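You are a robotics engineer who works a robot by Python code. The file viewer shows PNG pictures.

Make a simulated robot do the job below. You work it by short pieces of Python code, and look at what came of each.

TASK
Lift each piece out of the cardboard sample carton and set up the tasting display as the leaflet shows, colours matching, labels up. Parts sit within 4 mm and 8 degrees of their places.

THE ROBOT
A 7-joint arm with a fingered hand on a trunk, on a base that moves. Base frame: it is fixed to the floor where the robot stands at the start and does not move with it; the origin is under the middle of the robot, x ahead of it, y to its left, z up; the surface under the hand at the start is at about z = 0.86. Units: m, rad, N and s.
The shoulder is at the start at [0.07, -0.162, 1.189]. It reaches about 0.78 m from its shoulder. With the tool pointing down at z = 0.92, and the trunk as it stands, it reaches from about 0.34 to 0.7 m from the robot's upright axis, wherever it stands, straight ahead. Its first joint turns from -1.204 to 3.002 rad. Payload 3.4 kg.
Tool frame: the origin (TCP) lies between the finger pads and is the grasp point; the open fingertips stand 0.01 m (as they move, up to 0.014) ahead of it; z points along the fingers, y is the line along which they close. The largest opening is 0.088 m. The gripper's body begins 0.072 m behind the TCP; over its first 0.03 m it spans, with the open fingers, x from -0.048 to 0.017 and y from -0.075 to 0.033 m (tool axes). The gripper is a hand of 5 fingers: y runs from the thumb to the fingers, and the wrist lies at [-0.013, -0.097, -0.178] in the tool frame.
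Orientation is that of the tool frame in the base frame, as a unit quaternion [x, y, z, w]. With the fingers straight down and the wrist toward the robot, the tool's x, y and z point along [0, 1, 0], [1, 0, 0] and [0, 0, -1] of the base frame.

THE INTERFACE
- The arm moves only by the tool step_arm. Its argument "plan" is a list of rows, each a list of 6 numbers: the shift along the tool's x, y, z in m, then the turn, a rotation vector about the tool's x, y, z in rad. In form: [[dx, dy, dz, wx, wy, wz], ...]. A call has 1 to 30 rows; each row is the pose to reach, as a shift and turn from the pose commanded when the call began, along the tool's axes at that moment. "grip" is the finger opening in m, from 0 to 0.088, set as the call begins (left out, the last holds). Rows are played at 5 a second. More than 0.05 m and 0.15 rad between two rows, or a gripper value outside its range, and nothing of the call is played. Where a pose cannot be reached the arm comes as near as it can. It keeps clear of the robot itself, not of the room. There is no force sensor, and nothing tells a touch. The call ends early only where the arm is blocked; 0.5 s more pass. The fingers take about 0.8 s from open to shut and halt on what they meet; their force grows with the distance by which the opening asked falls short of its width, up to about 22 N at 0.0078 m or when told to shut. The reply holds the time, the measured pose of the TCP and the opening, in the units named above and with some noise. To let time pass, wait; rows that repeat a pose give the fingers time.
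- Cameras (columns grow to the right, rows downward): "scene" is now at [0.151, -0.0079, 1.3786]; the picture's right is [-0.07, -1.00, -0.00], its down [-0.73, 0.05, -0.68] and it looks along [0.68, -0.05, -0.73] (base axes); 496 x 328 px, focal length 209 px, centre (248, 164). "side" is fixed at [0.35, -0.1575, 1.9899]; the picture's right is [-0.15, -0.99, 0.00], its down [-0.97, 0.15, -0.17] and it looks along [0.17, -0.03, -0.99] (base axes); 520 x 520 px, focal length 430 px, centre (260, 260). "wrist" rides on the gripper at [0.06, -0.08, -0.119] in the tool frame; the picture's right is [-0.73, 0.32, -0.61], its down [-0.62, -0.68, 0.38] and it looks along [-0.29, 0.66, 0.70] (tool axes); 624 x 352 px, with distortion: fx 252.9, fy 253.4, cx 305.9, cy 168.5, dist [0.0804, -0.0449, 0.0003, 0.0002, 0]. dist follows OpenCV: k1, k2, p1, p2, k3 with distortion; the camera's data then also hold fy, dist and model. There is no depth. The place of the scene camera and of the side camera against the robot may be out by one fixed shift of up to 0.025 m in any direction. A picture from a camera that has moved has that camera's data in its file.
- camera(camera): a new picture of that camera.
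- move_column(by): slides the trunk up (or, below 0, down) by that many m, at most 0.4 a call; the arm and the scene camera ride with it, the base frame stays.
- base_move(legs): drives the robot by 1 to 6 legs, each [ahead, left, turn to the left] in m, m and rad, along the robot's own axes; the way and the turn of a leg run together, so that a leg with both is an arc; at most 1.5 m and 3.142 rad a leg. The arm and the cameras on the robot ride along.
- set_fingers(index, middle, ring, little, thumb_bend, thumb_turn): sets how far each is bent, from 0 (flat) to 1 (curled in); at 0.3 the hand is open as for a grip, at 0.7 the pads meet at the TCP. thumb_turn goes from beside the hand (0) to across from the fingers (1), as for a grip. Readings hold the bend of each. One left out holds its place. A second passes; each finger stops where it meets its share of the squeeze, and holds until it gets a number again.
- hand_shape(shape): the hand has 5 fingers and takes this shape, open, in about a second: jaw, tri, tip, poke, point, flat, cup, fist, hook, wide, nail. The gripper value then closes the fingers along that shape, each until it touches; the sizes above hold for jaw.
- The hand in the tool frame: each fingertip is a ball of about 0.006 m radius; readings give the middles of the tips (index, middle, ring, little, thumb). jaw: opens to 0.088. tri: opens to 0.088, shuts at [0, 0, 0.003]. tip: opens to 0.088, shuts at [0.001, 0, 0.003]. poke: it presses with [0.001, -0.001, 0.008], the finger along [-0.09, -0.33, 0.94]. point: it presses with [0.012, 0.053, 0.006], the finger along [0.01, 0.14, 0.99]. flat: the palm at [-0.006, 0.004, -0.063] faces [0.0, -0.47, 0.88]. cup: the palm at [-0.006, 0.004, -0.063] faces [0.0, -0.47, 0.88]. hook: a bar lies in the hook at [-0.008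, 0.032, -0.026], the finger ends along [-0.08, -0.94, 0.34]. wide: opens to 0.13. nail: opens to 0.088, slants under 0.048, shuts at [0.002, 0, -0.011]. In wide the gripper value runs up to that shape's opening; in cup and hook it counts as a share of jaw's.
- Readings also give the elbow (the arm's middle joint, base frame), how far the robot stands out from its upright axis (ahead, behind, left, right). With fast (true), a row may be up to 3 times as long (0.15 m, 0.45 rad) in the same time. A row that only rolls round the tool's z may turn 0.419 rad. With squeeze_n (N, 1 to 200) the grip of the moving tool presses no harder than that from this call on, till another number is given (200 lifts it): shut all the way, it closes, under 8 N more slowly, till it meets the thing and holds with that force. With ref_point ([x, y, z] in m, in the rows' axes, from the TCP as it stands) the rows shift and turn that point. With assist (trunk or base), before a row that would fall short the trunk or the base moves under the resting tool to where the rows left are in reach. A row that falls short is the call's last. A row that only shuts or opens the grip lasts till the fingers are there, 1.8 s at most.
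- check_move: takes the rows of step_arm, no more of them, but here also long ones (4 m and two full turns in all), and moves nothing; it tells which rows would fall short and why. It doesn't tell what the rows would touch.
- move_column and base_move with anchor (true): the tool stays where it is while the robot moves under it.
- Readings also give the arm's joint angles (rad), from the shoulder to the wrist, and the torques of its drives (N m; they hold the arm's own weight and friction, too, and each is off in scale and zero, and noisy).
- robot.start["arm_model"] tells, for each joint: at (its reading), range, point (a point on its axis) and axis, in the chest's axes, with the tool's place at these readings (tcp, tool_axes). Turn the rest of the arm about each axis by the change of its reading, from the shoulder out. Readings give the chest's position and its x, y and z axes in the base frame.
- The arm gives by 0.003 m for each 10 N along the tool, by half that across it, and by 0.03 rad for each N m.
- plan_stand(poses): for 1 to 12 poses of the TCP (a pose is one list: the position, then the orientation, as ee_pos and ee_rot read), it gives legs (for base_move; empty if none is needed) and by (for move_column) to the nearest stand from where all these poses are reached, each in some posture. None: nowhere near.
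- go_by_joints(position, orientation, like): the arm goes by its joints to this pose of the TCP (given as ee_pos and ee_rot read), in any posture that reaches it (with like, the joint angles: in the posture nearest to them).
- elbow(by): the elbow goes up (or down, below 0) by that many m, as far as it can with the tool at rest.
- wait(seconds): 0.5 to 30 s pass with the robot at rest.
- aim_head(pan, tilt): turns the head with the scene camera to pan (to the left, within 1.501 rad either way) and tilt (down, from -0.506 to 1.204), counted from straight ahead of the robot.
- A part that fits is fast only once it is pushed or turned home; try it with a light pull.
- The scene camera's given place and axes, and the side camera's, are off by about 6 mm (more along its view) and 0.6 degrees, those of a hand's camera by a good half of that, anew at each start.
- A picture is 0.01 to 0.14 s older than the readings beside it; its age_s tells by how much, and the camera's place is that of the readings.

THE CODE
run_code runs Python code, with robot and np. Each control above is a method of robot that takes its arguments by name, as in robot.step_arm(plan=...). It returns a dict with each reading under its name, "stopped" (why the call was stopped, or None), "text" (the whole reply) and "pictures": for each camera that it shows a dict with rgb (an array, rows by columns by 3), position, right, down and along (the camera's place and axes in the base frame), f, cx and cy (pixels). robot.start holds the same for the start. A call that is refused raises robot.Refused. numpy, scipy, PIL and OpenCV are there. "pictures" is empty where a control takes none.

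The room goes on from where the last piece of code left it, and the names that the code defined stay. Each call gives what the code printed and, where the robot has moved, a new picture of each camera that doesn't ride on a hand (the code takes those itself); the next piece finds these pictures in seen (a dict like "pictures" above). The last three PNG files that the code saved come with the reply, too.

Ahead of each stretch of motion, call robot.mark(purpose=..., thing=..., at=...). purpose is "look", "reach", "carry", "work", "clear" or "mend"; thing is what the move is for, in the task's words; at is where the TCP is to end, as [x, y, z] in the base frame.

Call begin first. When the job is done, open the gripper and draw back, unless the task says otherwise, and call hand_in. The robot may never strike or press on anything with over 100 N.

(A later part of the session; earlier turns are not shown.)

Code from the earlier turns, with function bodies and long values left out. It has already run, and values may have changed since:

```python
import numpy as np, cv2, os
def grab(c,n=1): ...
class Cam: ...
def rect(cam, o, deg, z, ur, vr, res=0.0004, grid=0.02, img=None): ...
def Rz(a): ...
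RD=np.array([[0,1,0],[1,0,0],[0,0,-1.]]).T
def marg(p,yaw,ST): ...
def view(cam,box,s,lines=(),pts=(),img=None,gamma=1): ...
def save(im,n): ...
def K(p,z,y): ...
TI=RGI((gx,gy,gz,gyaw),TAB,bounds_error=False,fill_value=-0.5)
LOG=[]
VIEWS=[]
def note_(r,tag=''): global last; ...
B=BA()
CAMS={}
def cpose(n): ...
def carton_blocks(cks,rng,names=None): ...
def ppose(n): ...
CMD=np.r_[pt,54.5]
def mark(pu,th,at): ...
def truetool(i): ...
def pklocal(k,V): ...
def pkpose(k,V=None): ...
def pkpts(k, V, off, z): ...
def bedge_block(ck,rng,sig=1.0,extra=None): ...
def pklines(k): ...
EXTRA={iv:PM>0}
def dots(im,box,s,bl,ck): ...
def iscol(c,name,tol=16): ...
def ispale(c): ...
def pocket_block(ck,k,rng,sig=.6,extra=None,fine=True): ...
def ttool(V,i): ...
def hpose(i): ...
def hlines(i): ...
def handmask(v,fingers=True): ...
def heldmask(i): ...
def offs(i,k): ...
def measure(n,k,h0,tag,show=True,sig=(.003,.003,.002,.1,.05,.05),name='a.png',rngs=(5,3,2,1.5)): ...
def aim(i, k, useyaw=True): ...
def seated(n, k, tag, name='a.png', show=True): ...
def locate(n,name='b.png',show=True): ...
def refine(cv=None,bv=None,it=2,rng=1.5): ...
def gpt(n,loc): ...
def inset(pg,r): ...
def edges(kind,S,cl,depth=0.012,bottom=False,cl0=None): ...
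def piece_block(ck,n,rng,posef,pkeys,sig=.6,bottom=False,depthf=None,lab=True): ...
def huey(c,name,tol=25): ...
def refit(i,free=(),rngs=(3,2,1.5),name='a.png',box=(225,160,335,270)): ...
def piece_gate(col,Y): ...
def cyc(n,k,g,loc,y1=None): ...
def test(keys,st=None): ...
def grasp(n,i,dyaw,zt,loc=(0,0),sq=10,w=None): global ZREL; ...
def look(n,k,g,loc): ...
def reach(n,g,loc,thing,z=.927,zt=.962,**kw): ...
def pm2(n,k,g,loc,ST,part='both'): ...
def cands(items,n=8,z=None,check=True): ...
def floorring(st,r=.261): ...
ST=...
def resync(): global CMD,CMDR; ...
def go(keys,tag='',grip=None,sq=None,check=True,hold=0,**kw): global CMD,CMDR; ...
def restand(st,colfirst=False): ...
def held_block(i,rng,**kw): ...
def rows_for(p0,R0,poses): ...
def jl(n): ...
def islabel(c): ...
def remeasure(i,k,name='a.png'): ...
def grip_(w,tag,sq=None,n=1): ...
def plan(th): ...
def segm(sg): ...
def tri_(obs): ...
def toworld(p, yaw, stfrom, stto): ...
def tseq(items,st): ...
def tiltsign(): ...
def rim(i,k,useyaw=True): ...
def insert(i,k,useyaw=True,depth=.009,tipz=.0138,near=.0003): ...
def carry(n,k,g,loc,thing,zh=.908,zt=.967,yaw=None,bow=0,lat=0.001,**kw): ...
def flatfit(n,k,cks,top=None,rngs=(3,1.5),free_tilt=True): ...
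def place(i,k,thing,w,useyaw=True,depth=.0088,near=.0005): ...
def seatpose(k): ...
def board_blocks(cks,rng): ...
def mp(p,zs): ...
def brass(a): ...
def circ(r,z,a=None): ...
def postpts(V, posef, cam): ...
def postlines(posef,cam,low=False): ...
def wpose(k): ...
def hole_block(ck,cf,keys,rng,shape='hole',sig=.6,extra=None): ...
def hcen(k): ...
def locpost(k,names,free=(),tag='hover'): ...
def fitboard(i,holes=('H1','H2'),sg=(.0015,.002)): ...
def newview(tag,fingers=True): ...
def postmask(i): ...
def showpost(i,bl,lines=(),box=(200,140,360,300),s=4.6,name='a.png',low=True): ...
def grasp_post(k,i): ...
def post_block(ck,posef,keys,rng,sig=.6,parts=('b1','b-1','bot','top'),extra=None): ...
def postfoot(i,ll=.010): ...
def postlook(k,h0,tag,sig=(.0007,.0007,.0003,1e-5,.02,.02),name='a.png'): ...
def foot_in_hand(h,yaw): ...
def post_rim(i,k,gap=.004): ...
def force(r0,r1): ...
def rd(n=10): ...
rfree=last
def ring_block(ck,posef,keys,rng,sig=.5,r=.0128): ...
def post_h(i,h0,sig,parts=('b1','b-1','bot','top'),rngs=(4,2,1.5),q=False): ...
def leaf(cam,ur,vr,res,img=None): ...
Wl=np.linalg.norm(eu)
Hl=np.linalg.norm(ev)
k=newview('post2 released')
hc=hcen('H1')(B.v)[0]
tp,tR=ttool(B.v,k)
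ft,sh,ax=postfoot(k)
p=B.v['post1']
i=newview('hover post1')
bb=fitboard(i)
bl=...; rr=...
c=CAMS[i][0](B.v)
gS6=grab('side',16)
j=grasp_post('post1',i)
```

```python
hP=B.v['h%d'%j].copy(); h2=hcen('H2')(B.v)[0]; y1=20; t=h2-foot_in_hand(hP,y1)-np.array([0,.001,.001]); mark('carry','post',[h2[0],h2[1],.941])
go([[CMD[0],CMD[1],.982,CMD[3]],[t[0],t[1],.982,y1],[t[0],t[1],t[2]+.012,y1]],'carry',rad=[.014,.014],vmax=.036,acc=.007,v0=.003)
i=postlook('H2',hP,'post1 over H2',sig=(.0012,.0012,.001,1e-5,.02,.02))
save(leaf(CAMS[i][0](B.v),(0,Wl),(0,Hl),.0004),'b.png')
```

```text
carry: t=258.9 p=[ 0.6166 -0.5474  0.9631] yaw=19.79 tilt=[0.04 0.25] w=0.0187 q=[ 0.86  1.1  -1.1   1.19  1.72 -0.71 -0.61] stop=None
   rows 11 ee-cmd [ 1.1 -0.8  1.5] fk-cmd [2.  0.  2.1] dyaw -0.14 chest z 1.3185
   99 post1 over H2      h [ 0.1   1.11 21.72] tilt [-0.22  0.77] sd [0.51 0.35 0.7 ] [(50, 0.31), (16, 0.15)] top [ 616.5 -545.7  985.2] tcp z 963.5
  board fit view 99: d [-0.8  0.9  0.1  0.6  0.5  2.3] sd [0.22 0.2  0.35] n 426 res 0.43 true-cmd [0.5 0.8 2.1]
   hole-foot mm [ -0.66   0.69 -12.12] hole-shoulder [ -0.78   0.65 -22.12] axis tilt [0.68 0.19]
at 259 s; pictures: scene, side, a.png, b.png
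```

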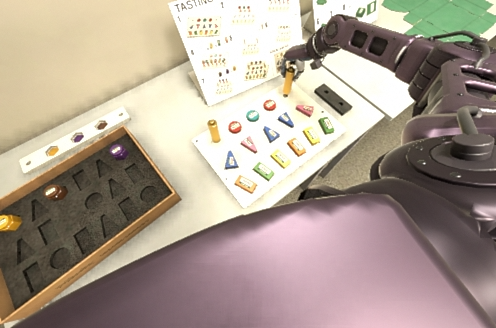

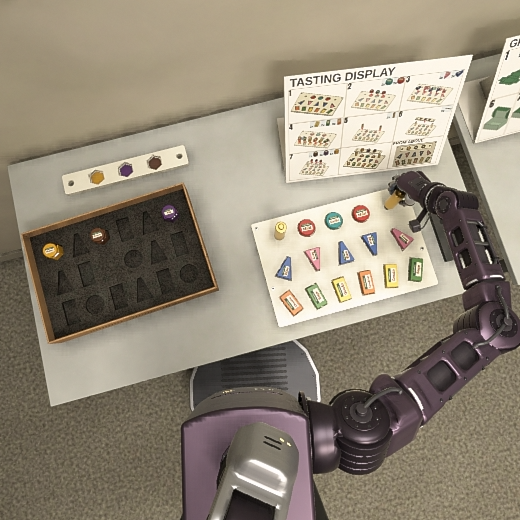

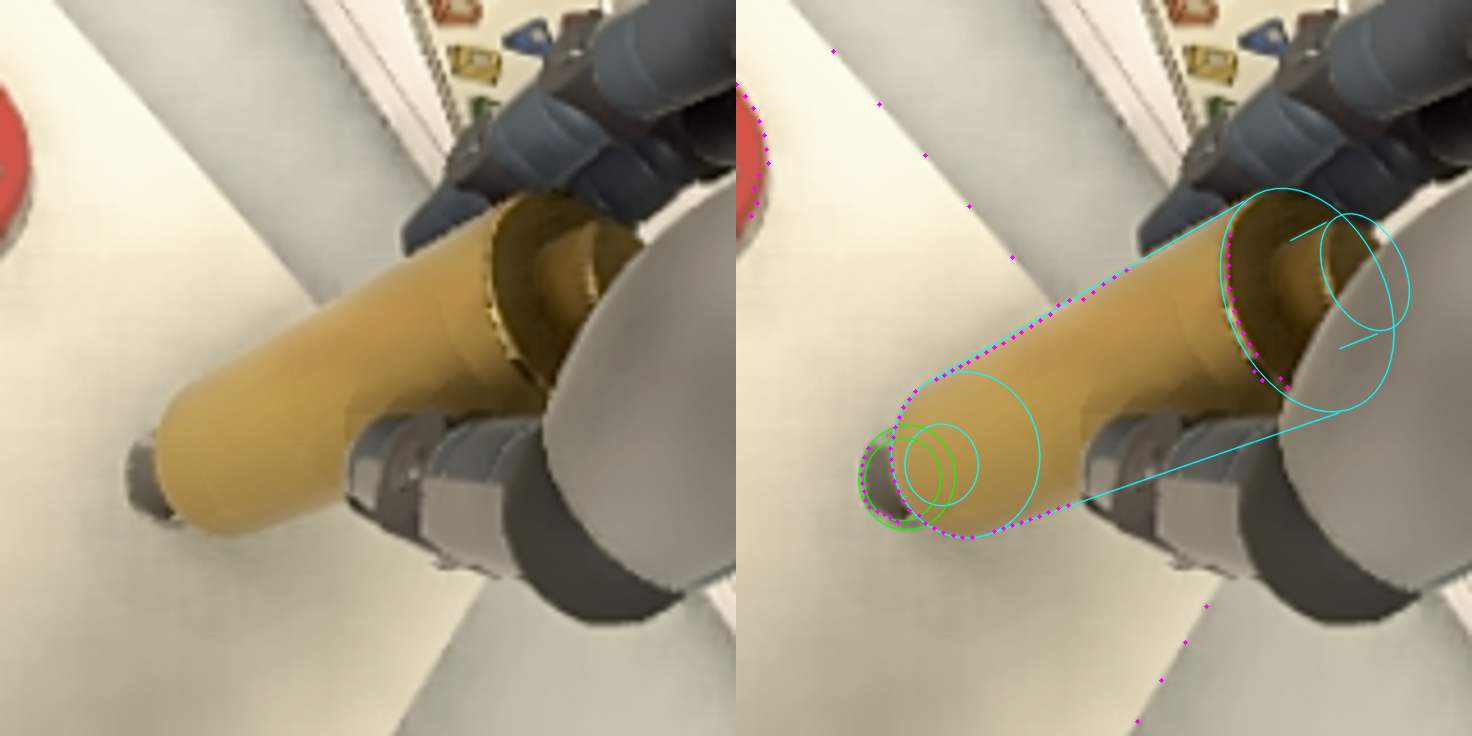

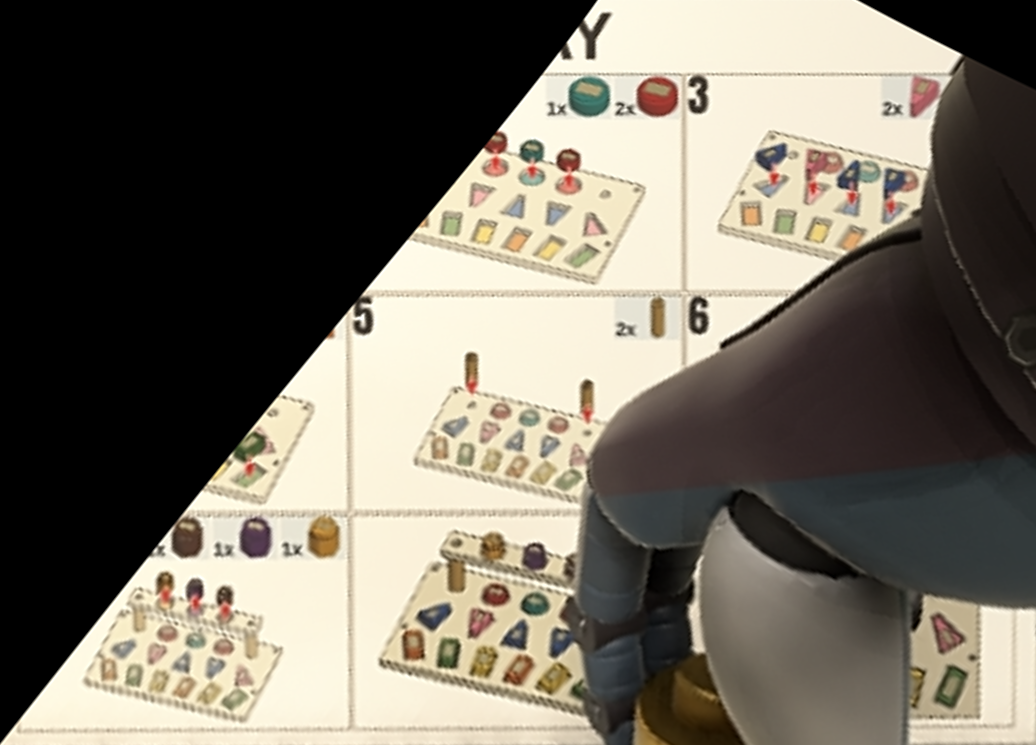

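```python
i=post_rim(i,'H2'); rfree=last
ft,sh,ax=postfoot(i); hc=hcen('H2')(B.v)[0]; d=hc-sh; ZS=CMD[2]+d[2]; assert np.linalg.norm(d[:2])<.0022
mark('work','post',[CMD[0],CMD[1],ZS]); xy=CMD[:2]+d[:2]*.65
go([[xy[0],xy[1],CMD[2]-.004,CMD[3]],[xy[0],xy[1],ZS-.007,CMD[3]]],'press',vmax=.004,rad=.002,v0=.003,v1=.003)
force(rfree,last); i1=postlook('H2',B.v['h%d'%i],'post1 pressed',sig=(.0007,.0007,.003,1e-5,.02,.02)); print(ZS,B.v['h%d'%i])
```

```text
rim: t=260.0 p=[ 0.6149 -0.5452  0.9544] yaw=19.79 tilt=[-0.12  0.23] w=0.0187 q=[ 0.84  1.09 -1.1   1.18  1.72 -0.7  -0.62] stop=None
   rows 3 ee-cmd [0.  0.7 0.9] fk-cmd [1.6 0.9 1.5] dyaw -0.1 chest z 1.3185
   100 post at rim        h [ 0.1   0.96 21.59] tilt [-0.18  0.71] sd [0.26 0.2  0.28] [(50, 0.29), (15, 0.28)] top [ 615.4 -544.2  976.1] tcp z 954.5
  board fit view 100: d [-0.7  1.1  0.   0.9  0.   1.3] sd [0.2  0.18 0.31] n 521 res 0.43 true-cmd [0.1 2.  1. ]
   hole-foot mm [ 0.32 -1.22 -2.85] hole-shoulder [  0.2   -1.23 -12.85] axis tilt [0.68 0.08]
press: t=261.2 p=[ 0.6154 -0.5457  0.9403] yaw=19.79 tilt=[0.13 0.19] w=0.0184 q=[ 0.81  1.05 -1.09  1.12  1.74 -0.68 -0.68] stop=None
   rows 5 ee-cmd [0.4 1.  6.7] fk-cmd [-0.1  0.8  7.8] dyaw -0.23 chest z 1.3192
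   force on the world N [  1.6  -1.5 -10.8] moment [0.13 0.19 0.05] dtorque [-4.27 -1.45 -3.36 -1.44 -0.59 -0.6  -0.06]
   101 post1 pressed      h [ 0.22  0.66 22.03] tilt [-0.04  0.56] sd [0.49 0.35 0.68] [(50, 0.16), (15, 0.14)] top [ 614.9 -545.2  962.9] tcp z 940.8
  board fit view 101: d [-0.2  0.9  0.2  0.8 -0.1  1.9] sd [0.17 0.17 0.28] n 475 res 0.4 true-cmd [-0.2  1.8  7.5]
   hole-foot mm [-0.24 -0.01 10.15] hole-shoulder [-0.29 -0.02  0.15] axis tilt [0.3 0.1]
0.940605049587621 [ 0.0001  0.001   0.0216  0.     -0.0031  0.0123]
at 261 s; pictures: scene, side, a.png
```

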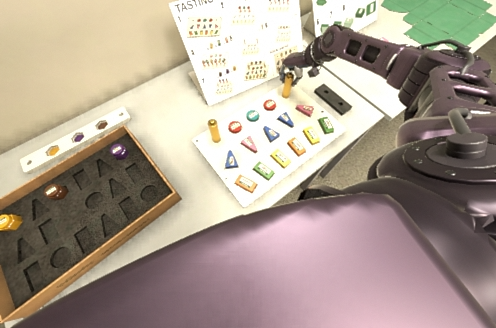

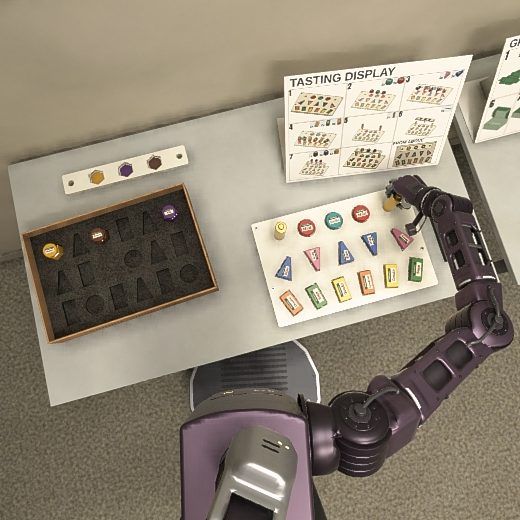

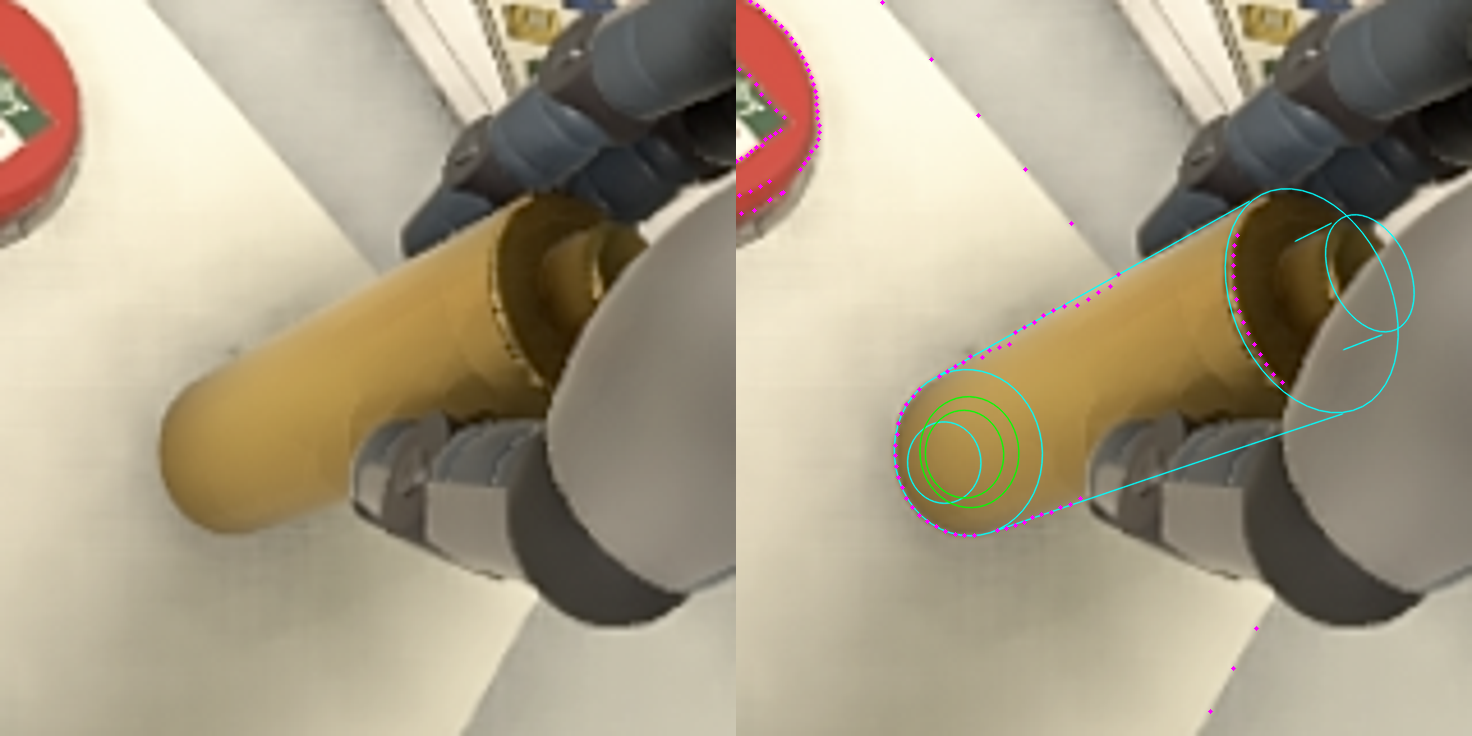

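```python
go([[CMD[0],CMD[1],.9434,CMD[3]]],'pull',vmax=.004,v0=.004,v1=.002)
force(rfree,last); i2=postlook('H2',B.v['h%d'%i],'post1 pulled',sig=(.0007,.0007,.003,1e-5,.02,.02))
```

```text
pull: t=262.0 p=[ 0.6155 -0.5452  0.9433] yaw=19.79 tilt=[-0.23 -0.12] w=0.018 q=[ 0.82  1.06 -1.09  1.14  1.72 -0.69 -0.64] stop=None
   rows 3 ee-cmd [ 0.5  1.5 -0.1] fk-cmd [1.5 1.3 1.4] dyaw -0.19 chest z 1.3194
   force on the world N [-1.5  0.4  1.1] moment [-0.17 -0.06 -0.13] dtorque [ 0.1   0.65 -0.17  0.1  -0.06 -0.06  0.03]
   102 post1 pulled       h [ 0.32  0.6  21.39] tilt [0.11 0.66] sd [0.49 0.35 0.68] [(50, 0.17), (15, 0.14)] top [ 615.9 -544.6  965.3] tcp z 943.9
  board fit view 102: d [-0.4  0.3  0.2  0.6  0.1  2.2] sd [0.2  0.17 0.3 ] n 485 res 0.42 true-cmd [0.3 1.6 0.7]
   hole-foot mm [-0.06  0.14  7.79] hole-shoulder [-0.22  0.11 -2.21] axis tilt [0.91 0.13]
at 262 s; pictures: scene, side, a.png
```

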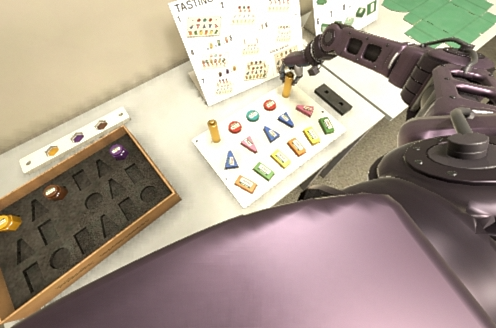

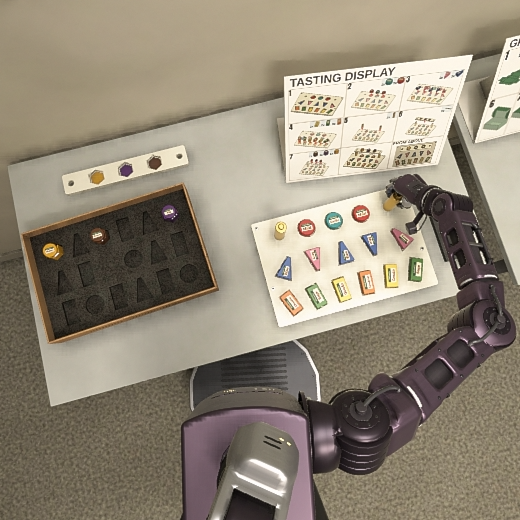

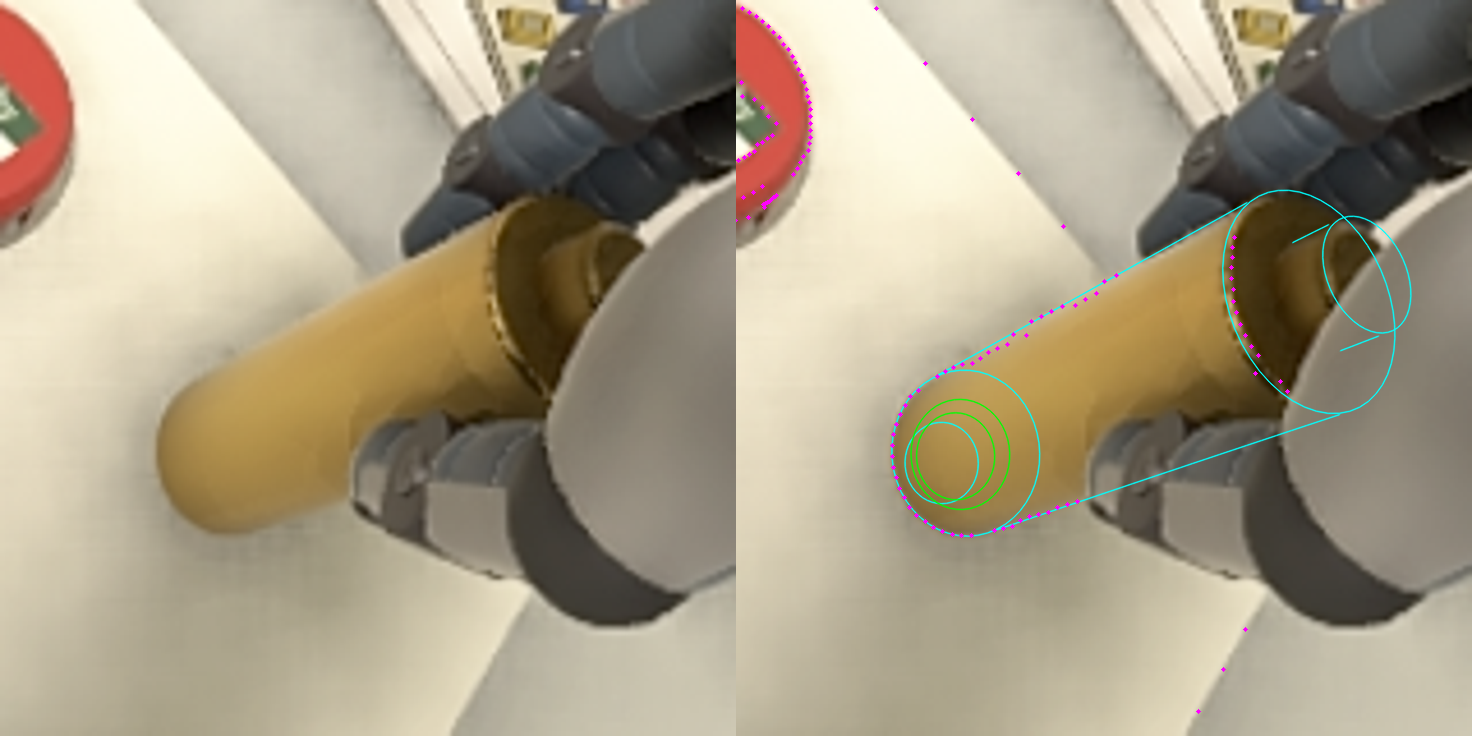

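```python
go([[CMD[0]-.0005,CMD[1],.9365,CMD[3]]],'seat',vmax=.004,v0=.004,v1=.003); force(rfree,last)
mark('clear','post',[CMD[0],CMD[1],1.0]); grip_(.043,'open')
k=newview('post1 released'); EXTRA[k]=handmask(VIEWS[k])
hc=hcen('H2')(B.v)[0]; tp,tR=ttool(B.v,k); B.add('h%d'%k,np.r_[(tR@RD.T).T@(hc+[0,0,.0885]-tp),0,0,0],1e-3); EXTRA[k]|=postmask(k); bb=fitboard(k)
tp,tR=ttool(B.v,k); bl=post_h(k,np.r_[(tR@RD.T).T@(hc+[0,0,.0885]-tp),0,0,0],[.001,.001,.002,1e-5,.02,.02]); ft,sh,ax=postfoot(k); print(hc,np.round((sh-hc)*1e3,2),np.degrees(ax[:2])); showpost(k,bl)
B.add('postR',np.r_[hpose(k)(B.v)[0],0,0],[.001,.001,.001,.003,.003])
CAMS['s6']=(CAMS['s'][0],CAMS['s'][1],gS6['f32'].astype(np.float32),None); cs=CAMS['s6'][0](B.v)
save(rect(cs,(.821,.133),6,.875,(-.1,.08),(-.22,.22),res=.0003,grid=.02,img=gS6['rgb']),'b.png')
X=np.array([.821,.133,.875]); sc=[]
for kk,v in enumerate(VIEWS):
    c=CAMS[kk][0](B.v) if kk in CAMS else Cam(v['p']); n=0
    for dv in (-.15,-.075,0,.075,.15):
        Y=X+[-.105*dv,dv,0]; q=(Y-c.pos)@c.R
        if q[2]>.05 and abs(q[0]/q[2])<1.3 and abs(q[1]/q[2])<.72:
            uv=c.proj(Y); n+=int(3<uv[0]<620 and 3<uv[1]<348 and not (kk in CAMS and CAMS[kk][3] is not None and CAMS[kk][3][int(uv[1]),int(uv[0])]))
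    if n: sc.append((kk,n,round(float(np.linalg.norm(X-c.pos)),2),round(float(c.pos[2]),2)))
print(sc)
```

```text
seat: t=262.7 p=[ 0.6151 -0.5445  0.9419] yaw=19.79 tilt=[0.16 0.03] w=0.0181 q=[ 0.81  1.06 -1.09  1.13  1.74 -0.68 -0.66] stop=None
   rows 2 ee-cmd [0.6 2.2 5.4] fk-cmd [1.2 0.9 4.9] dyaw -0.28 chest z 1.3182
   force on the world N [-1.1 -0.9 -7.3] moment [ 0.23 -0.18  0.09] dtorque [-3.83 -0.58 -2.21 -0.91 -0.29 -0.56 -0.08]
open: t=263.9 p=[ 0.6147 -0.5463  0.9375] yaw=19.79 tilt=[-0.09  0.07] w=0.0435 q=[ 0.81  1.06 -1.09  1.13  1.73 -0.68 -0.66] stop=None
   tips [[7.0, 28.7, 3.4], [-7.7, 28.1, 4.2], [-0.2, -28.8, 1.7]] [0.5, 0.5, 0.96, 0.97, 0.5, 1.0]
  board fit view 103: d [0.1 0.3 0.3 0.4 0.2 2.4] sd [0.18 0.17 0.29] n 482 res 0.42 true-cmd [-1.   1.1  1.7]
   103 post1 released     h [ 1.3   0.34 24.67] tilt [0.13 0.04] sd [0.49 0.4  0.7 ] [(61, 0.27), (14, 0.4)] top [ 614.7 -544.9  962.9] tcp z 938.2
[ 0.6139 -0.5445  0.8744] [ 0.32 -0.23 -0.38] [ 0.2924 -0.117 ]
[(0, 4, 0.75, 1.31), (1, 3, 0.78, 1.39), (2, 1, 0.53, 1.14), (4, 3, 0.48, 1.02), (5, 3, 0.48, 1.02), (6, 2, 0.61, 1.05), (7, 1, 0.6, 1.02), (8, 1, 0.6, 1.01), (9, 1, 0.6, 1.01), (11, 1, 0.66, 1.03), (14, 3, 0.46, 1.05), (20, 1, 0.74, 1.03), (21, 1, 0.74, 1.02), (22, 2, 0.74, 1.01), (23, 2, 0.74, 1.01), (26, 4, 0.62, 1.02), (27, 4, 0.62, 1.01), (28, 4, 0.62, 1.01), (41, 1, 0.3, 1.05), (42, 1, 0.29, 1.02), (51, 1, 0.29, 1.05), (52, 1, 0.27, 1.03), (59, 2, 0.82, 1.03), (60, 2, 0.82, 1.02), (61, 2, 0.82, 1.01), (62, 2, 0.82, 1.01), (71, 5, 0.87, 1.03), (72, 5, 0.87, 1.02), (73, 5, 0.87, 1.01), (74, 5, 0.87, 1.01), (77, 4, 0.92, 1.03), (78, 4, 0.91, 1.02), (79, 4, 0.92, 1.01), (80, 4, 0.92, 1.01), (84, 4, 0.58, 1.09), (85, 3, 0.57, 1.08), (86, 3, 0.57, 1.06), (87, 4, 0.57, 1.06), (88, 4, 0.57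, 1.07), (89, 3, 0.58, 1.09), (90, 3, 0.57, 1.08), (91, 4, 0.57, 1.06), (92, 3, 0.57, 1.06), (93, 3, 0.57, 1.07), (94, 4, 0.57, 1.06), (95, 4, 0.57, 1.06), (96, 4, 0.57, 1.06)]
at 264 s; pictures: scene, side, a.png, b.png
```

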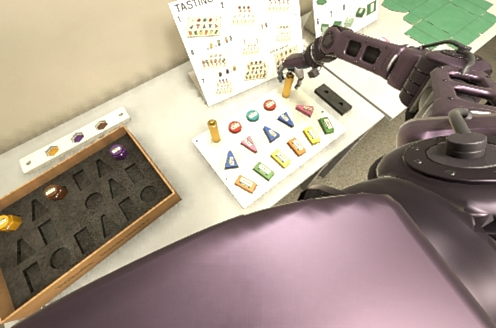

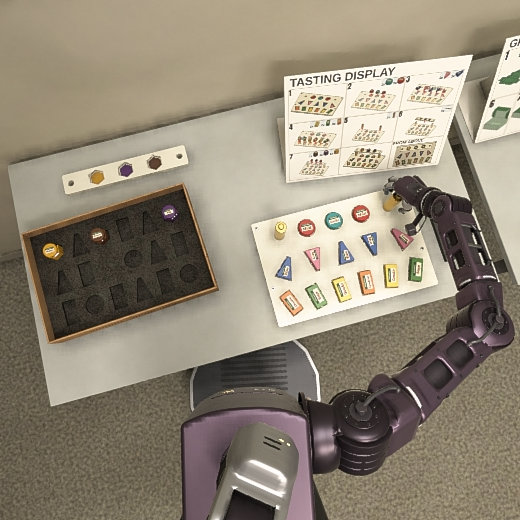

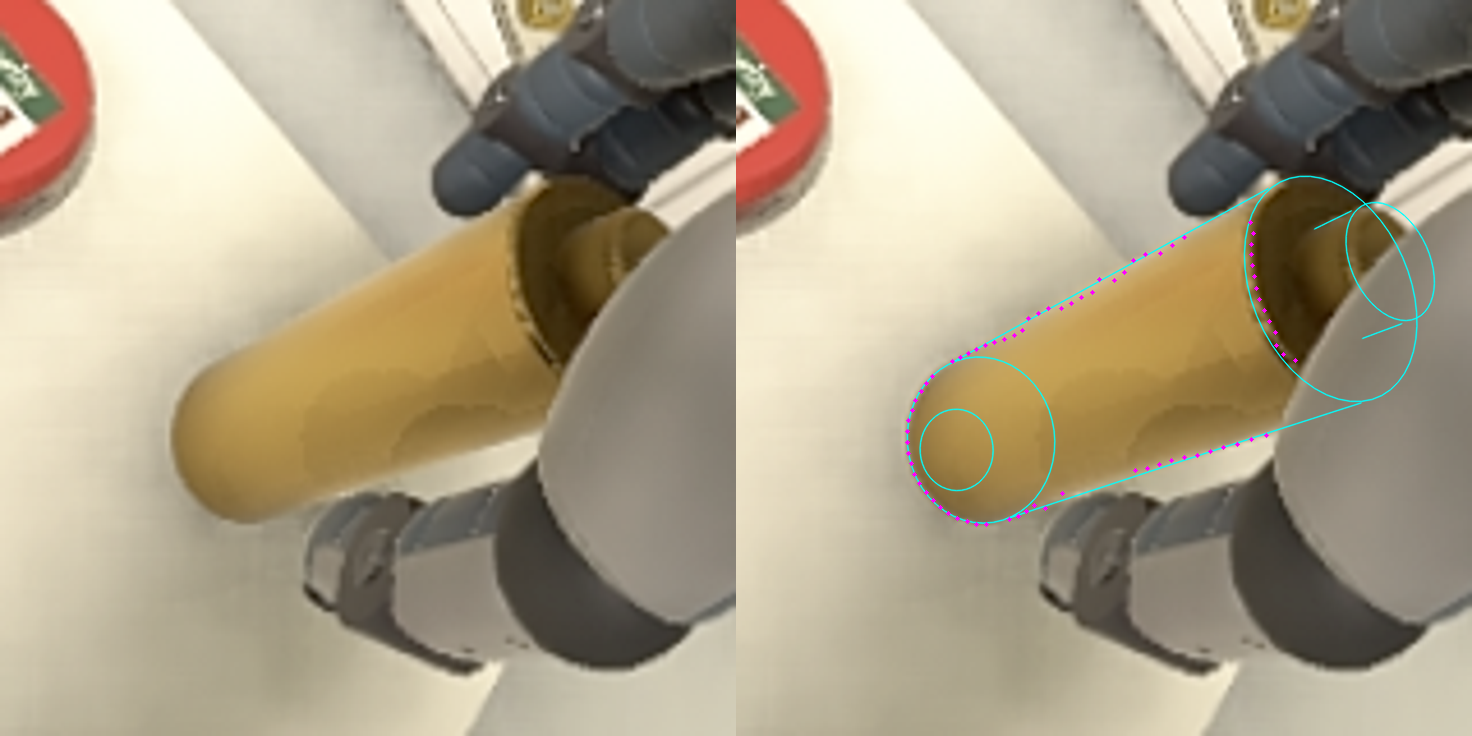

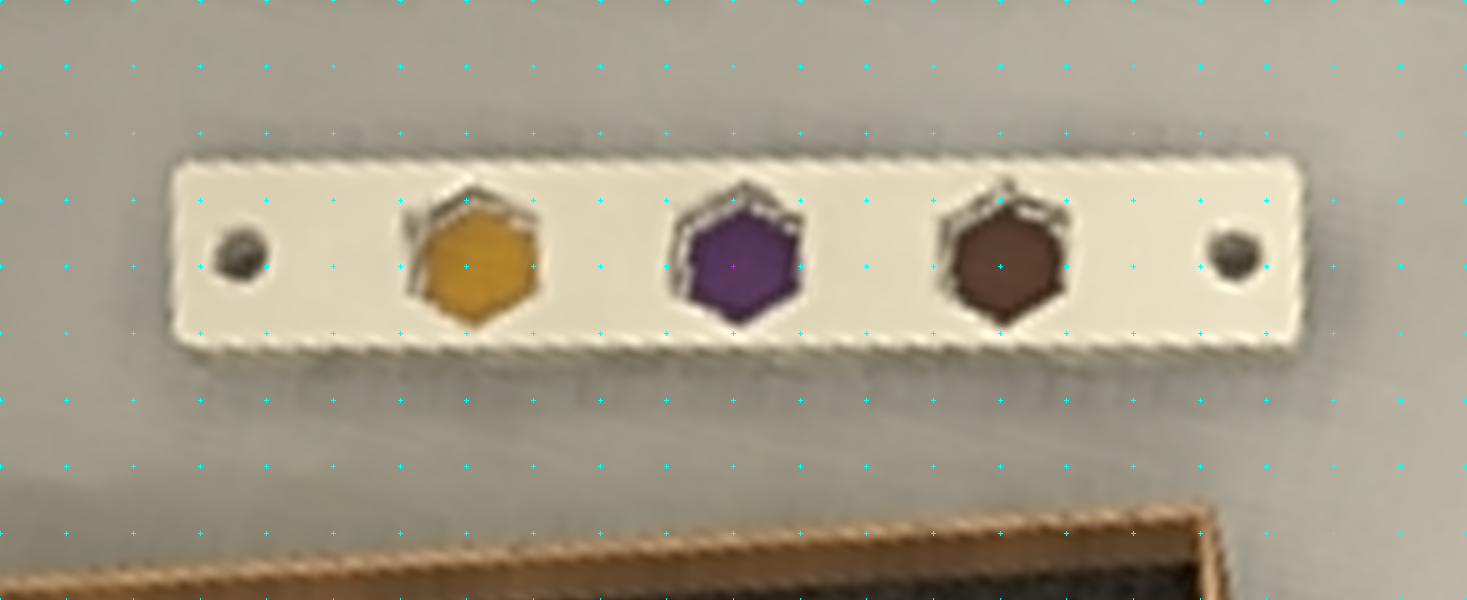

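```python
save(rect(cs,(.821,.133),6,.861,(-.16,.2),(-.32,.42),res=.0005,grid=.02,img=gS6['rgb']),'b.png')
print(TI.grid if hasattr(TI,'grid') else TI)
SC=np.array([.821,.133])+(Rz(np.radians(6))@[.0036,-.0015,0])[:2]; MID=(hcen('H1')(B.v)[0]+hcen('H2')(B.v)[0])/2; print(SC,MID)
def mm_(p,zs,y): return np.min([marg([p[0],p[1],z],y,ST) for z in zs],0)
ms_pick=mm_(SC,(.875,.93),6); ms_lift=mm_(SC-[.03,0],(1.0,),6); ms_pl=mm_(MID,(.975,1.02),6.16)
JPK=[np.array([.622,.3285]),np.array([.643,.2085]),np.array([.674,.027])]; JPL=[MID[:2]+(Rz(.1075)@[0,v,0])[:2] for v in (.0796,-.0796,0)]
mj={g:[np.minimum(mm_(a,(.91,.975),9.5+g),mm_(b,(.995,1.05),6.16+g)) for a,b in zip(JPK,JPL)] for g in (-30,30,90)}
m=np.min([ms_pick,ms_lift,ms_pl],0)
for k in np.argsort(-m)[:10]: print(np.round(ST[k],3),round(m[k],2),round(ms_pick[k],2),round(ms_pl[k],2),{g:[round(float(x[k]),2) for x in mj[g]] for g in mj})
print('pick only'); m=np.min([ms_pick,ms_lift],0)
for k in np.argsort(-m)[:5]: print(np.round(ST[k],3),round(m[k],2),round(ms_pl[k],2))
for g in mj:
    m=np.min(mj[g]+[ms_pl],0); print('jars',g)
    for k in np.argsort(-m)[:5]: print(np.round(ST[k],3),round(m[k],2),round(ms_pick[k],2),round(ms_pl[k],2))
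```

```text
(array([-0.1  , -0.075, -0.05 , -0.025, -0.   ,  0.025,  0.05 ,  0.075,  0.1  ,  0.125,  0.15 ,  0.175,  0.2  ,  0.225,  0.25 ,  0.275,  0.3  ,  0.325,  0.35 ,
        0.375,  0.4  ,  0.425,  0.45 ,  0.475,  0.5  ,  0.525,  0.55 ,  0.575]), array([-0.6  , -0.575, -0.55 , -0.525, -0.5  , -0.475, -0.45 , -0.425, -0.4  , -0.375, -0.35 , -0.325, -0.3  , -0.275, -0.25 , -0.225, -0.2  , -0.175, -0.15 ,
       -0.125, -0.1  , -0.075, -0.05 , -0.025,  0.   ,  0.025,  0.05 ,  0.075,  0.1  ,  0.125,  0.15 ,  0.175,  0.2  ,  0.225,  0.25 ,  0.275,  0.3  ,  0.325,
        0.35 ,  0.375,  0.4  ,  0.425,  0.45 ,  0.475,  0.5  ,  0.525,  0.55 ,  0.575]), array([-0.4 , -0.35, -0.3 , -0.25, -0.2 , -0.15, -0.1 , -0.05, -0.  ,  0.05,  0.1 ]), array([-180., -170., -160., -150., -140., -130., -120., -110., -100.,  -90.,  -80.,  -70.,  -60.,  -50.,  -40.,  -30.,  -20.,  -10.,    0.,   10.,   20.,
         30.,   40.,   50.,   60.,   70.,   80.,   90.,  100.,  110.,  120.,  130.,  140.,  150.,  160.,  170.,  180.]))
[0.8247 0.1319] [ 0.5979 -0.396   0.8744]
[0.08 0.1  0.2  1.12] -0.1 -0.1 -0.08 {-30: [-0.5, -0.5, -0.5], 30: [-0.5, -0.5, -0.5], 90: [-0.5, -0.5, -0.5]}
[0.1   0.075 0.2   1.17 ] -0.1 -0.05 -0.1 {-30: [0.04, 0.03, 0.05], 30: [-0.14, -0.22, -0.06], 90: [-0.28, -0.5, -0.5]}
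[0.1   0.075 0.2   1.12 ] -0.13 0.04 -0.13 {-30: [-0.5, -0.5, -0.5], 30: [-0.5, -0.5, -0.5], 90: [-0.5, -0.5, -0.5]}
[0.1  0.05 0.2  1.12] -0.13 -0.06 -0.13 {-30: [-0.5, -0.5, -0.5], 30: [-0.5, -0.5, -0.5], 90: [-0.5, -0.5, -0.5]}
[0.06 0.1  0.3  1.12] -0.13 -0.13 -0.11 {-30: [-0.5, -0.5, -0.5], 30: [-0.5, -0.5, -0.5], 90: [-0.5, -0.5, -0.5]}
[ 0.14 -0.15  0.7   1.22] -0.13 -0.09 -0.13 {-30: [-0.5, -0.13, -0.07], 30: [-0.47, -0.5, -0.5], 90: [-0.44, -0.5, -0.49]}
[0.04  0.125 0.4   1.12 ] -0.14 -0.12 -0.14 {-30: [-0.5, -0.5, -0.5], 30: [-0.5, -0.5, -0.5], 90: [-0.5, -0.5, -0.5]}
[0.1  0.05 0.2  1.17] -0.15 -0.15 -0.1 {-30: [-0.07, 0.03, 0.07], 30: [-0.15, -0.04, -0.11], 90: [-0.21, -0.5, -0.49]}
[ 0.14  -0.175  0.8    1.22 ] -0.16 -0.09 -0.16 {-30: [-0.5, -0.19, -0.1], 30: [-0.46, -0.5, -0.5], 90: [-0.5, -0.5, -0.5]}
[0.12  0.025 0.2   1.17 ] -0.16 -0.05 -0.16 {-30: [-0.2, -0.0, 0.02], 30: [-0.19, -0.11, -0.17], 90: [-0.16, -0.5, -0.34]}
pick only
[0.1   0.075 0.6   1.22 ] 0.46 -0.5
[0.12  0.025 0.7   1.27 ] 0.45 -0.5
[0.08 0.1  0.6  1.17] 0.43 -0.5
[0.08  0.075 0.6   1.17 ] 0.43 -0.5
[0.1   0.075 0.5   1.17 ] 0.43 -0.5
jars -30
[0.04 0.1  0.3  1.22] 0.07 -0.5 0.11
[0.06 0.1  0.3  1.27] 0.03 -0.48 0.03
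[0.06 0.1  0.2  1.22] 0.02 -0.5 0.16
[0.04 0.1  0.2  1.17] 0.02 -0.5 0.15
[0.02 0.1  0.3  1.22] 0.01 -0.5 0.2
jars 30
[0.1   0.025 0.1   1.22 ] 0.05 -0.47 0.06
[0.08  0.025 0.1   1.17 ] 0.05 -0.5 0.1
[0.1  0.05 0.1  1.22] 0.03 -0.43 0.06
[ 0.1   0.05 -0.    1.22] -0.01 -0.5 0.25
[0.06  0.025 0.2   1.22 ] -0.01 -0.5 0.04
jars 90
[ 0.12 -0.05  0.5   1.27] -0.28 -0.21 -0.28
[ 0.12 -0.05  0.4   1.22] -0.3 -0.19 -0.3
[ 0.12  -0.075  0.5    1.22 ] -0.32 -0.15 -0.32
[ 0.12 -0.1   0.6   1.22] -0.33 -0.12 -0.27
[ 0.12  -0.075  0.4    1.17 ] -0.35 -0.2 -0.31
at 264 s; pictures: b.png
```

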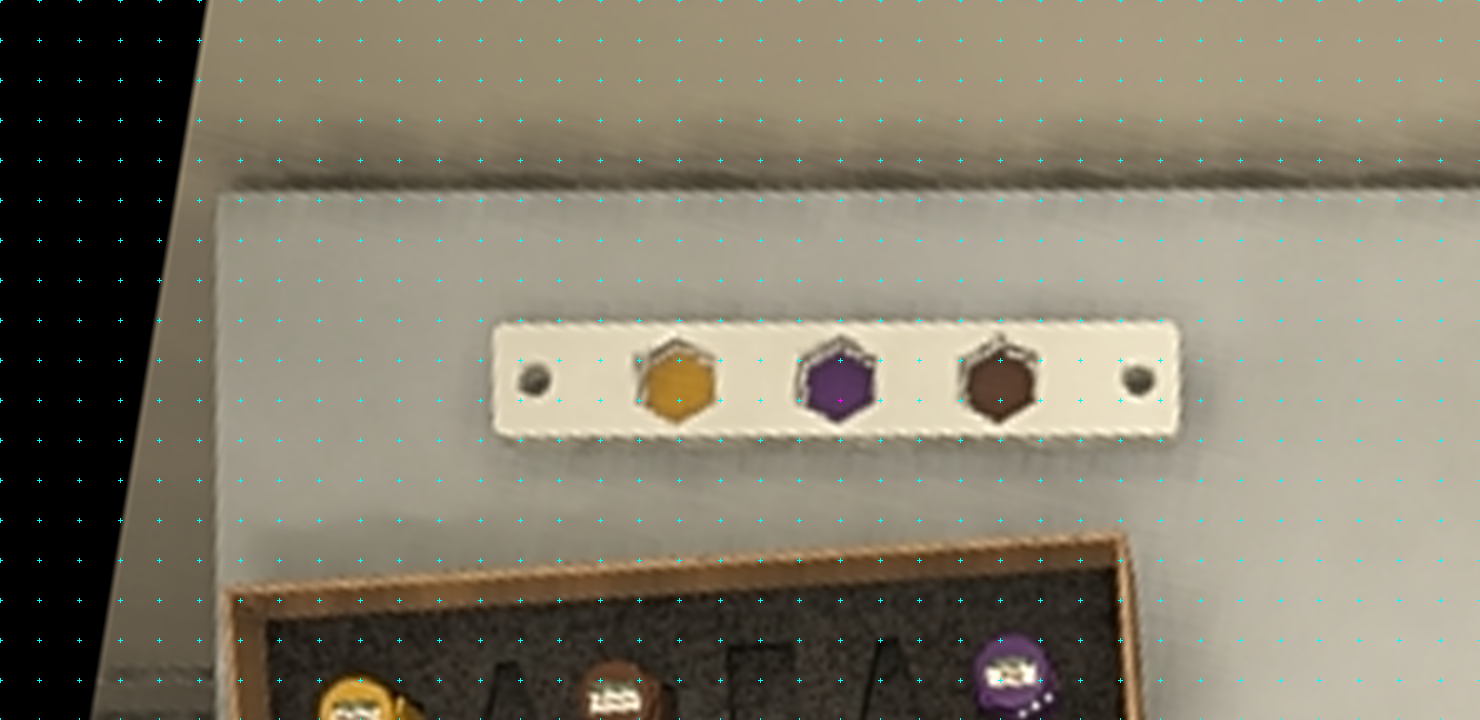

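```python
print(sorted(set((round(r['chest position'][2],2),)+tuple(np.round(r['robot x, y, heading'],2)) for t,r in LOG if 'chest position' in r)))
print(last['trunk travel left (down, up)'])
G=np.array(np.meshgrid(np.arange(0.0,.145,.01),np.arange(-.15,.16,.0125),np.arange(-.2,.71,.05),np.arange(1.17,1.34,.025),indexing='ij')).reshape(4,-1).T
G=G[(G[:,0]+.105*G[:,1]<=.125)&(np.hypot(G[:,0]-.29,G[:,1]-.315)>=.30)]; print(len(G))
def mg(p,zs,y): return np.min([marg([p[0],p[1],z],y,G) for z in zs],0)
g_pick=np.minimum(mg(SC,(.875,.93),6),mg(SC-[.03,0],(1.0,),6)); g_pl=mg(MID,(.975,1.01),6.16)
gj={g:[np.minimum(mg(a,(.91,.97),9.5+g),mg(b,(.997,1.03),6.16+g)) for a,b in zip(JPK,JPL)] for g in (-30,30,90)}
gb=[np.max([gj[g][n] for g in gj],0) for n in range(3)]
def showg(m,n=6):
    for k in np.argsort(-m)[:n]: print('  ',np.round(G[k],3),round(m[k],2),'pick',round(g_pick[k],2),'pl',round(g_pl[k],2),{g:[round(float(x[k]),2) for x in gj[g]] for g in gj})
print('all jars'); showg(np.min(gb+[g_pl],0),10)
for n in range(3): print('jar',n); showg(gb[n],3)
print('brown+purple'); showg(np.min(gb[1:]+[g_pl],0))
```

```text
[(1.19, np.float64(-0.0), np.float64(0.0), np.float64(-0.0)), (1.19, np.float64(0.07), np.float64(-0.06), np.float64(0.15)), (1.22, np.float64(0.02), np.float64(0.07), np.float64(0.6)), (1.27, np.float64(0.02), np.float64(0.07), np.float64(0.6)), (1.27, np.float64(0.07), np.float64(-0.06), np.float64(0.15)), (1.32, np.float64(0.02), np.float64(0.07), np.float64(0.6)), (1.32, np.float64(0.12), np.float64(-0.24), np.float64(0.21)), (1.32, np.float64(0.12), np.float64(0.01), np.float64(0.1)), (1.32, np.float64(0.13), np.float64(-0.11), np.float64(-0.1)), (1.32, np.float64(0.13), np.float64(-0.1), np.float64(-0.1))]
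[-0.805, 0.135]
39102
all jars
   [0.08  0.1   0.1   1.295] 0.26 pick -0.5 pl 0.36 {-30: [-0.18, 0.27, 0.28], 30: [0.26, -0.5, 0.07], 90: [-0.38, -0.5, -0.5]}
   [0.07 0.1  0.1  1.27] 0.26 pick -0.5 pl 0.33 {-30: [-0.18, 0.27, 0.29], 30: [0.26, -0.5, 0.06], 90: [-0.4, -0.5, -0.5]}
   [0.08 0.1  0.1  1.27] 0.25 pick -0.5 pl 0.32 {-30: [-0.11, 0.27, 0.27], 30: [0.25, -0.49, 0.13], 90: [-0.32, -0.5, -0.5]}
   [0.08  0.088 0.1   1.27 ] 0.25 pick -0.5 pl 0.31 {-30: [-0.2, 0.26, 0.26], 30: [0.25, -0.45, 0.22], 90: [-0.37, -0.5, -0.5]}
   [0.08  0.1   0.05  1.245] 0.25 pick -0.5 pl 0.31 {-30: [-0.17, 0.25, 0.25], 30: [0.25, -0.5, 0.15], 90: [-0.35, -0.5, -0.5]}
   [0.06  0.1   0.1   1.245] 0.24 pick -0.5 pl 0.3 {-30: [-0.16, 0.27, 0.26], 30: [0.24, -0.5, 0.02], 90: [-0.42, -0.5, -0.5]}
   [0.06 0.1  0.15 1.27] 0.24 pick -0.5 pl 0.31 {-30: [-0.14, 0.25, 0.27], 30: [0.24, -0.5, 0.0], 90: [-0.39, -0.5, -0.5]}
   [0.07  0.088 0.1   1.245] 0.24 pick -0.5 pl 0.29 {-30: [-0.2, 0.26, 0.24], 30: [0.24, -0.46, 0.18], 90: [-0.39, -0.5, -0.5]}
   [0.06  0.088 0.15  1.27 ] 0.23 pick -0.5 pl 0.31 {-30: [-0.24, 0.28, 0.26], 30: [0.23, -0.5, 0.11], 90: [-0.43, -0.5, -0.5]}
   [0.06  0.1   0.05  1.195] 0.23 pick -0.5 pl 0.28 {-30: [-0.2, 0.24, 0.23], 30: [0.24, -0.5, 0.04], 90: [-0.47, -0.5, -0.5]}
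jar 0
   [0.05  0.125 0.05  1.195] 0.32 pick -0.5 pl 0.26 {-30: [-0.08, -0.0, 0.28], 30: [0.32, -0.5, -0.26], 90: [-0.49, -0.5, -0.5]}
   [0.05  0.125 0.05  1.22 ] 0.3 pick -0.5 pl 0.26 {-30: [-0.1, -0.02, 0.29], 30: [0.3, -0.5, -0.27], 90: [-0.49, -0.5, -0.5]}
   [0.05  0.125 0.05  1.17 ] 0.29 pick -0.5 pl 0.25 {-30: [-0.05, -0.01, 0.28], 30: [0.29, -0.5, -0.27], 90: [-0.5, -0.5, -0.5]}
jar 1
   [ 0.12   0.013 -0.05   1.195] 0.29 pick -0.5 pl 0.21 {-30: [-0.5, -0.05, 0.22], 30: [-0.22, 0.29, 0.26], 90: [-0.5, -0.5, -0.25]}
   [0.05  0.075 0.2   1.27 ] 0.29 pick -0.5 pl 0.27 {-30: [-0.31, 0.29, 0.18], 30: [0.17, -0.47, 0.13], 90: [-0.48, -0.5, -0.5]}
   [0.12 0.   0.05 1.32] 0.29 pick -0.5 pl 0.19 {-30: [-0.5, -0.13, 0.24], 30: [-0.35, 0.29, 0.29], 90: [-0.5, -0.47, -0.04]}
jar 2
   [ 0.12   0.038 -0.2    1.32 ] 0.51 pick -0.5 pl 0.51 {-30: [-0.5, -0.33, 0.3], 30: [-0.45, -0.11, 0.51], 90: [-0.5, -0.5, -0.43]}
   [ 0.1    0.038 -0.2    1.27 ] 0.51 pick -0.5 pl 0.5 {-30: [-0.5, -0.33, 0.3], 30: [-0.45, -0.15, 0.51], 90: [-0.5, -0.5, -0.47]}
   [ 0.11   0.013 -0.2    1.27 ] 0.51 pick -0.5 pl 0.47 {-30: [-0.5, -0.41, 0.25], 30: [-0.48, -0.03, 0.51], 90: [-0.5, -0.5, -0.37]}
brown+purple
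   [ 0.12   0.013 -0.     1.295] 0.28 pick -0.5 pl 0.3 {-30: [-0.5, -0.08, 0.25], 30: [-0.28, 0.28, 0.3], 90: [-0.5, -0.49, -0.13]}
   [0.09 0.   0.05 1.27] 0.28 pick -0.5 pl 0.33 {-30: [-0.5, -0.13, 0.22], 30: [-0.35, 0.28, 0.29], 90: [-0.5, -0.5, -0.23]}
   [ 0.11   0.013 -0.     1.27 ] 0.28 pick -0.5 pl 0.33 {-30: [-0.5, -0.07, 0.23], 30: [-0.26, 0.28, 0.28], 90: [-0.5, -0.5, -0.21]}
   [ 0.12   0.025 -0.05   1.245] 0.28 pick -0.5 pl 0.31 {-30: [-0.5, -0.03, 0.23], 30: [-0.21, 0.28, 0.28], 90: [-0.49, -0.5, -0.26]}
   [0.07 0.1  0.1  1.27] 0.27 pick -0.5 pl 0.33 {-30: [-0.18, 0.27, 0.29], 30: [0.26, -0.5, 0.06], 90: [-0.4, -0.5, -0.5]}
   [0.08  0.1   0.1   1.295] 0.27 pick -0.5 pl 0.36 {-30: [-0.18, 0.27, 0.28], 30: [0.26, -0.5, 0.07], 90: [-0.38, -0.5, -0.5]}
at 264 s; pictures: none, as the robot has not moved
```

```python
for z in (1.22,1.245,1.27):
  for xy in ((.08,.09),(.1,.075),(.11,.05)):
    Gs=np.array([[xy[0],xy[1],h,z] for h in np.arange(.3,.81,.05)]); print(z,xy,np.round(np.min([marg([SC[0],SC[1],zz],6,Gs) for zz in(.875,.93)]+[marg([SC[0]-.03,SC[1],1.0],6,Gs)],0),2))
S3=(.08,.092,.1,1.25)
for a,b,g in zip(JPK,JPL,(30,-30,-30)):
    print(g,[round(float(marg([p[0],p[1],z],y,np.array([S3]))[0]),2) for p,z,y in ((a,.91,9.5+g),(a,.98,9.5+g),(b,.997,6+g),(b,1.035,6+g))],test([K(a,.975,9.5+g),K(a,.91,9.5+g),K(a,.975,9.5+g),K((a+b)/2,1.03,8+g),K(b,1.03,6+g),K(b,.995,6+g),K(b,1.035,6+g)],S3))
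print(test([K(MID,1.01,6),K(MID,.97,6),K(MID,1.02,6)],S3))
for S2 in ((.1,.075,.55,1.25),(.1,.075,.5,1.25),(.1,.075,.6,1.25),(.11,.05,.6,1.25)): print(S2,test([K(SC-[.1,0],1.0,6),K(SC,.95,6),K(SC,.874,6),K(SC,.96,6),K(SC-[.05,0],1.01,6)],S2))
```

```text
1.22 (0.08, 0.09) [-0.18 -0.09 -0.    0.08  0.16  0.24  0.31  0.38  0.42  0.38  0.31]
1.22 (0.1, 0.075) [-0.01  0.08  0.17  0.26  0.34  0.41  0.46  0.44  0.42  0.37  0.31]
1.22 (0.11, 0.05) [0.   0.1  0.19 0.28 0.36 0.42 0.43 0.43 0.4  0.39 0.35]
1.245 (0.08, 0.09) [-0.27 -0.18 -0.09 -0.01  0.07  0.14  0.22  0.28  0.34  0.39  0.32]
1.245 (0.1, 0.075) [-0.1  -0.01  0.08  0.16  0.24  0.32  0.39  0.46  0.45  0.39  0.32]
1.245 (0.11, 0.05) [-0.09  0.    0.09  0.18  0.26  0.34  0.42  0.46  0.44  0.42  0.36]
1.27 (0.08, 0.09) [-0.35 -0.29 -0.2  -0.12 -0.04  0.03  0.1   0.17  0.23  0.28  0.33]
1.27 (0.1, 0.075) [-0.21 -0.12 -0.03  0.05  0.13  0.21  0.28  0.35  0.41  0.41  0.33]
1.27 (0.11, 0.05) [-0.2  -0.11 -0.02  0.07  0.15  0.23  0.31  0.38  0.43  0.45  0.39]
30 [0.29, 0.34, 0.27, 0.22] every row is in reach
-30 [0.27, 0.26, 0.34, 0.29] every row is in reach
-30 [0.34, 0.31, 0.27, 0.23] every row is in reach
every row is in reach
(0.1, 0.075, 0.55, 1.25) every row is in reach
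(0.1, 0.075, 0.5, 1.25) every row is in reach
(0.1, 0.075, 0.6, 1.25) every row is in reach
(0.11, 0.05, 0.6, 1.25) every row is in reach
at 264 s; pictures: scene, side
```

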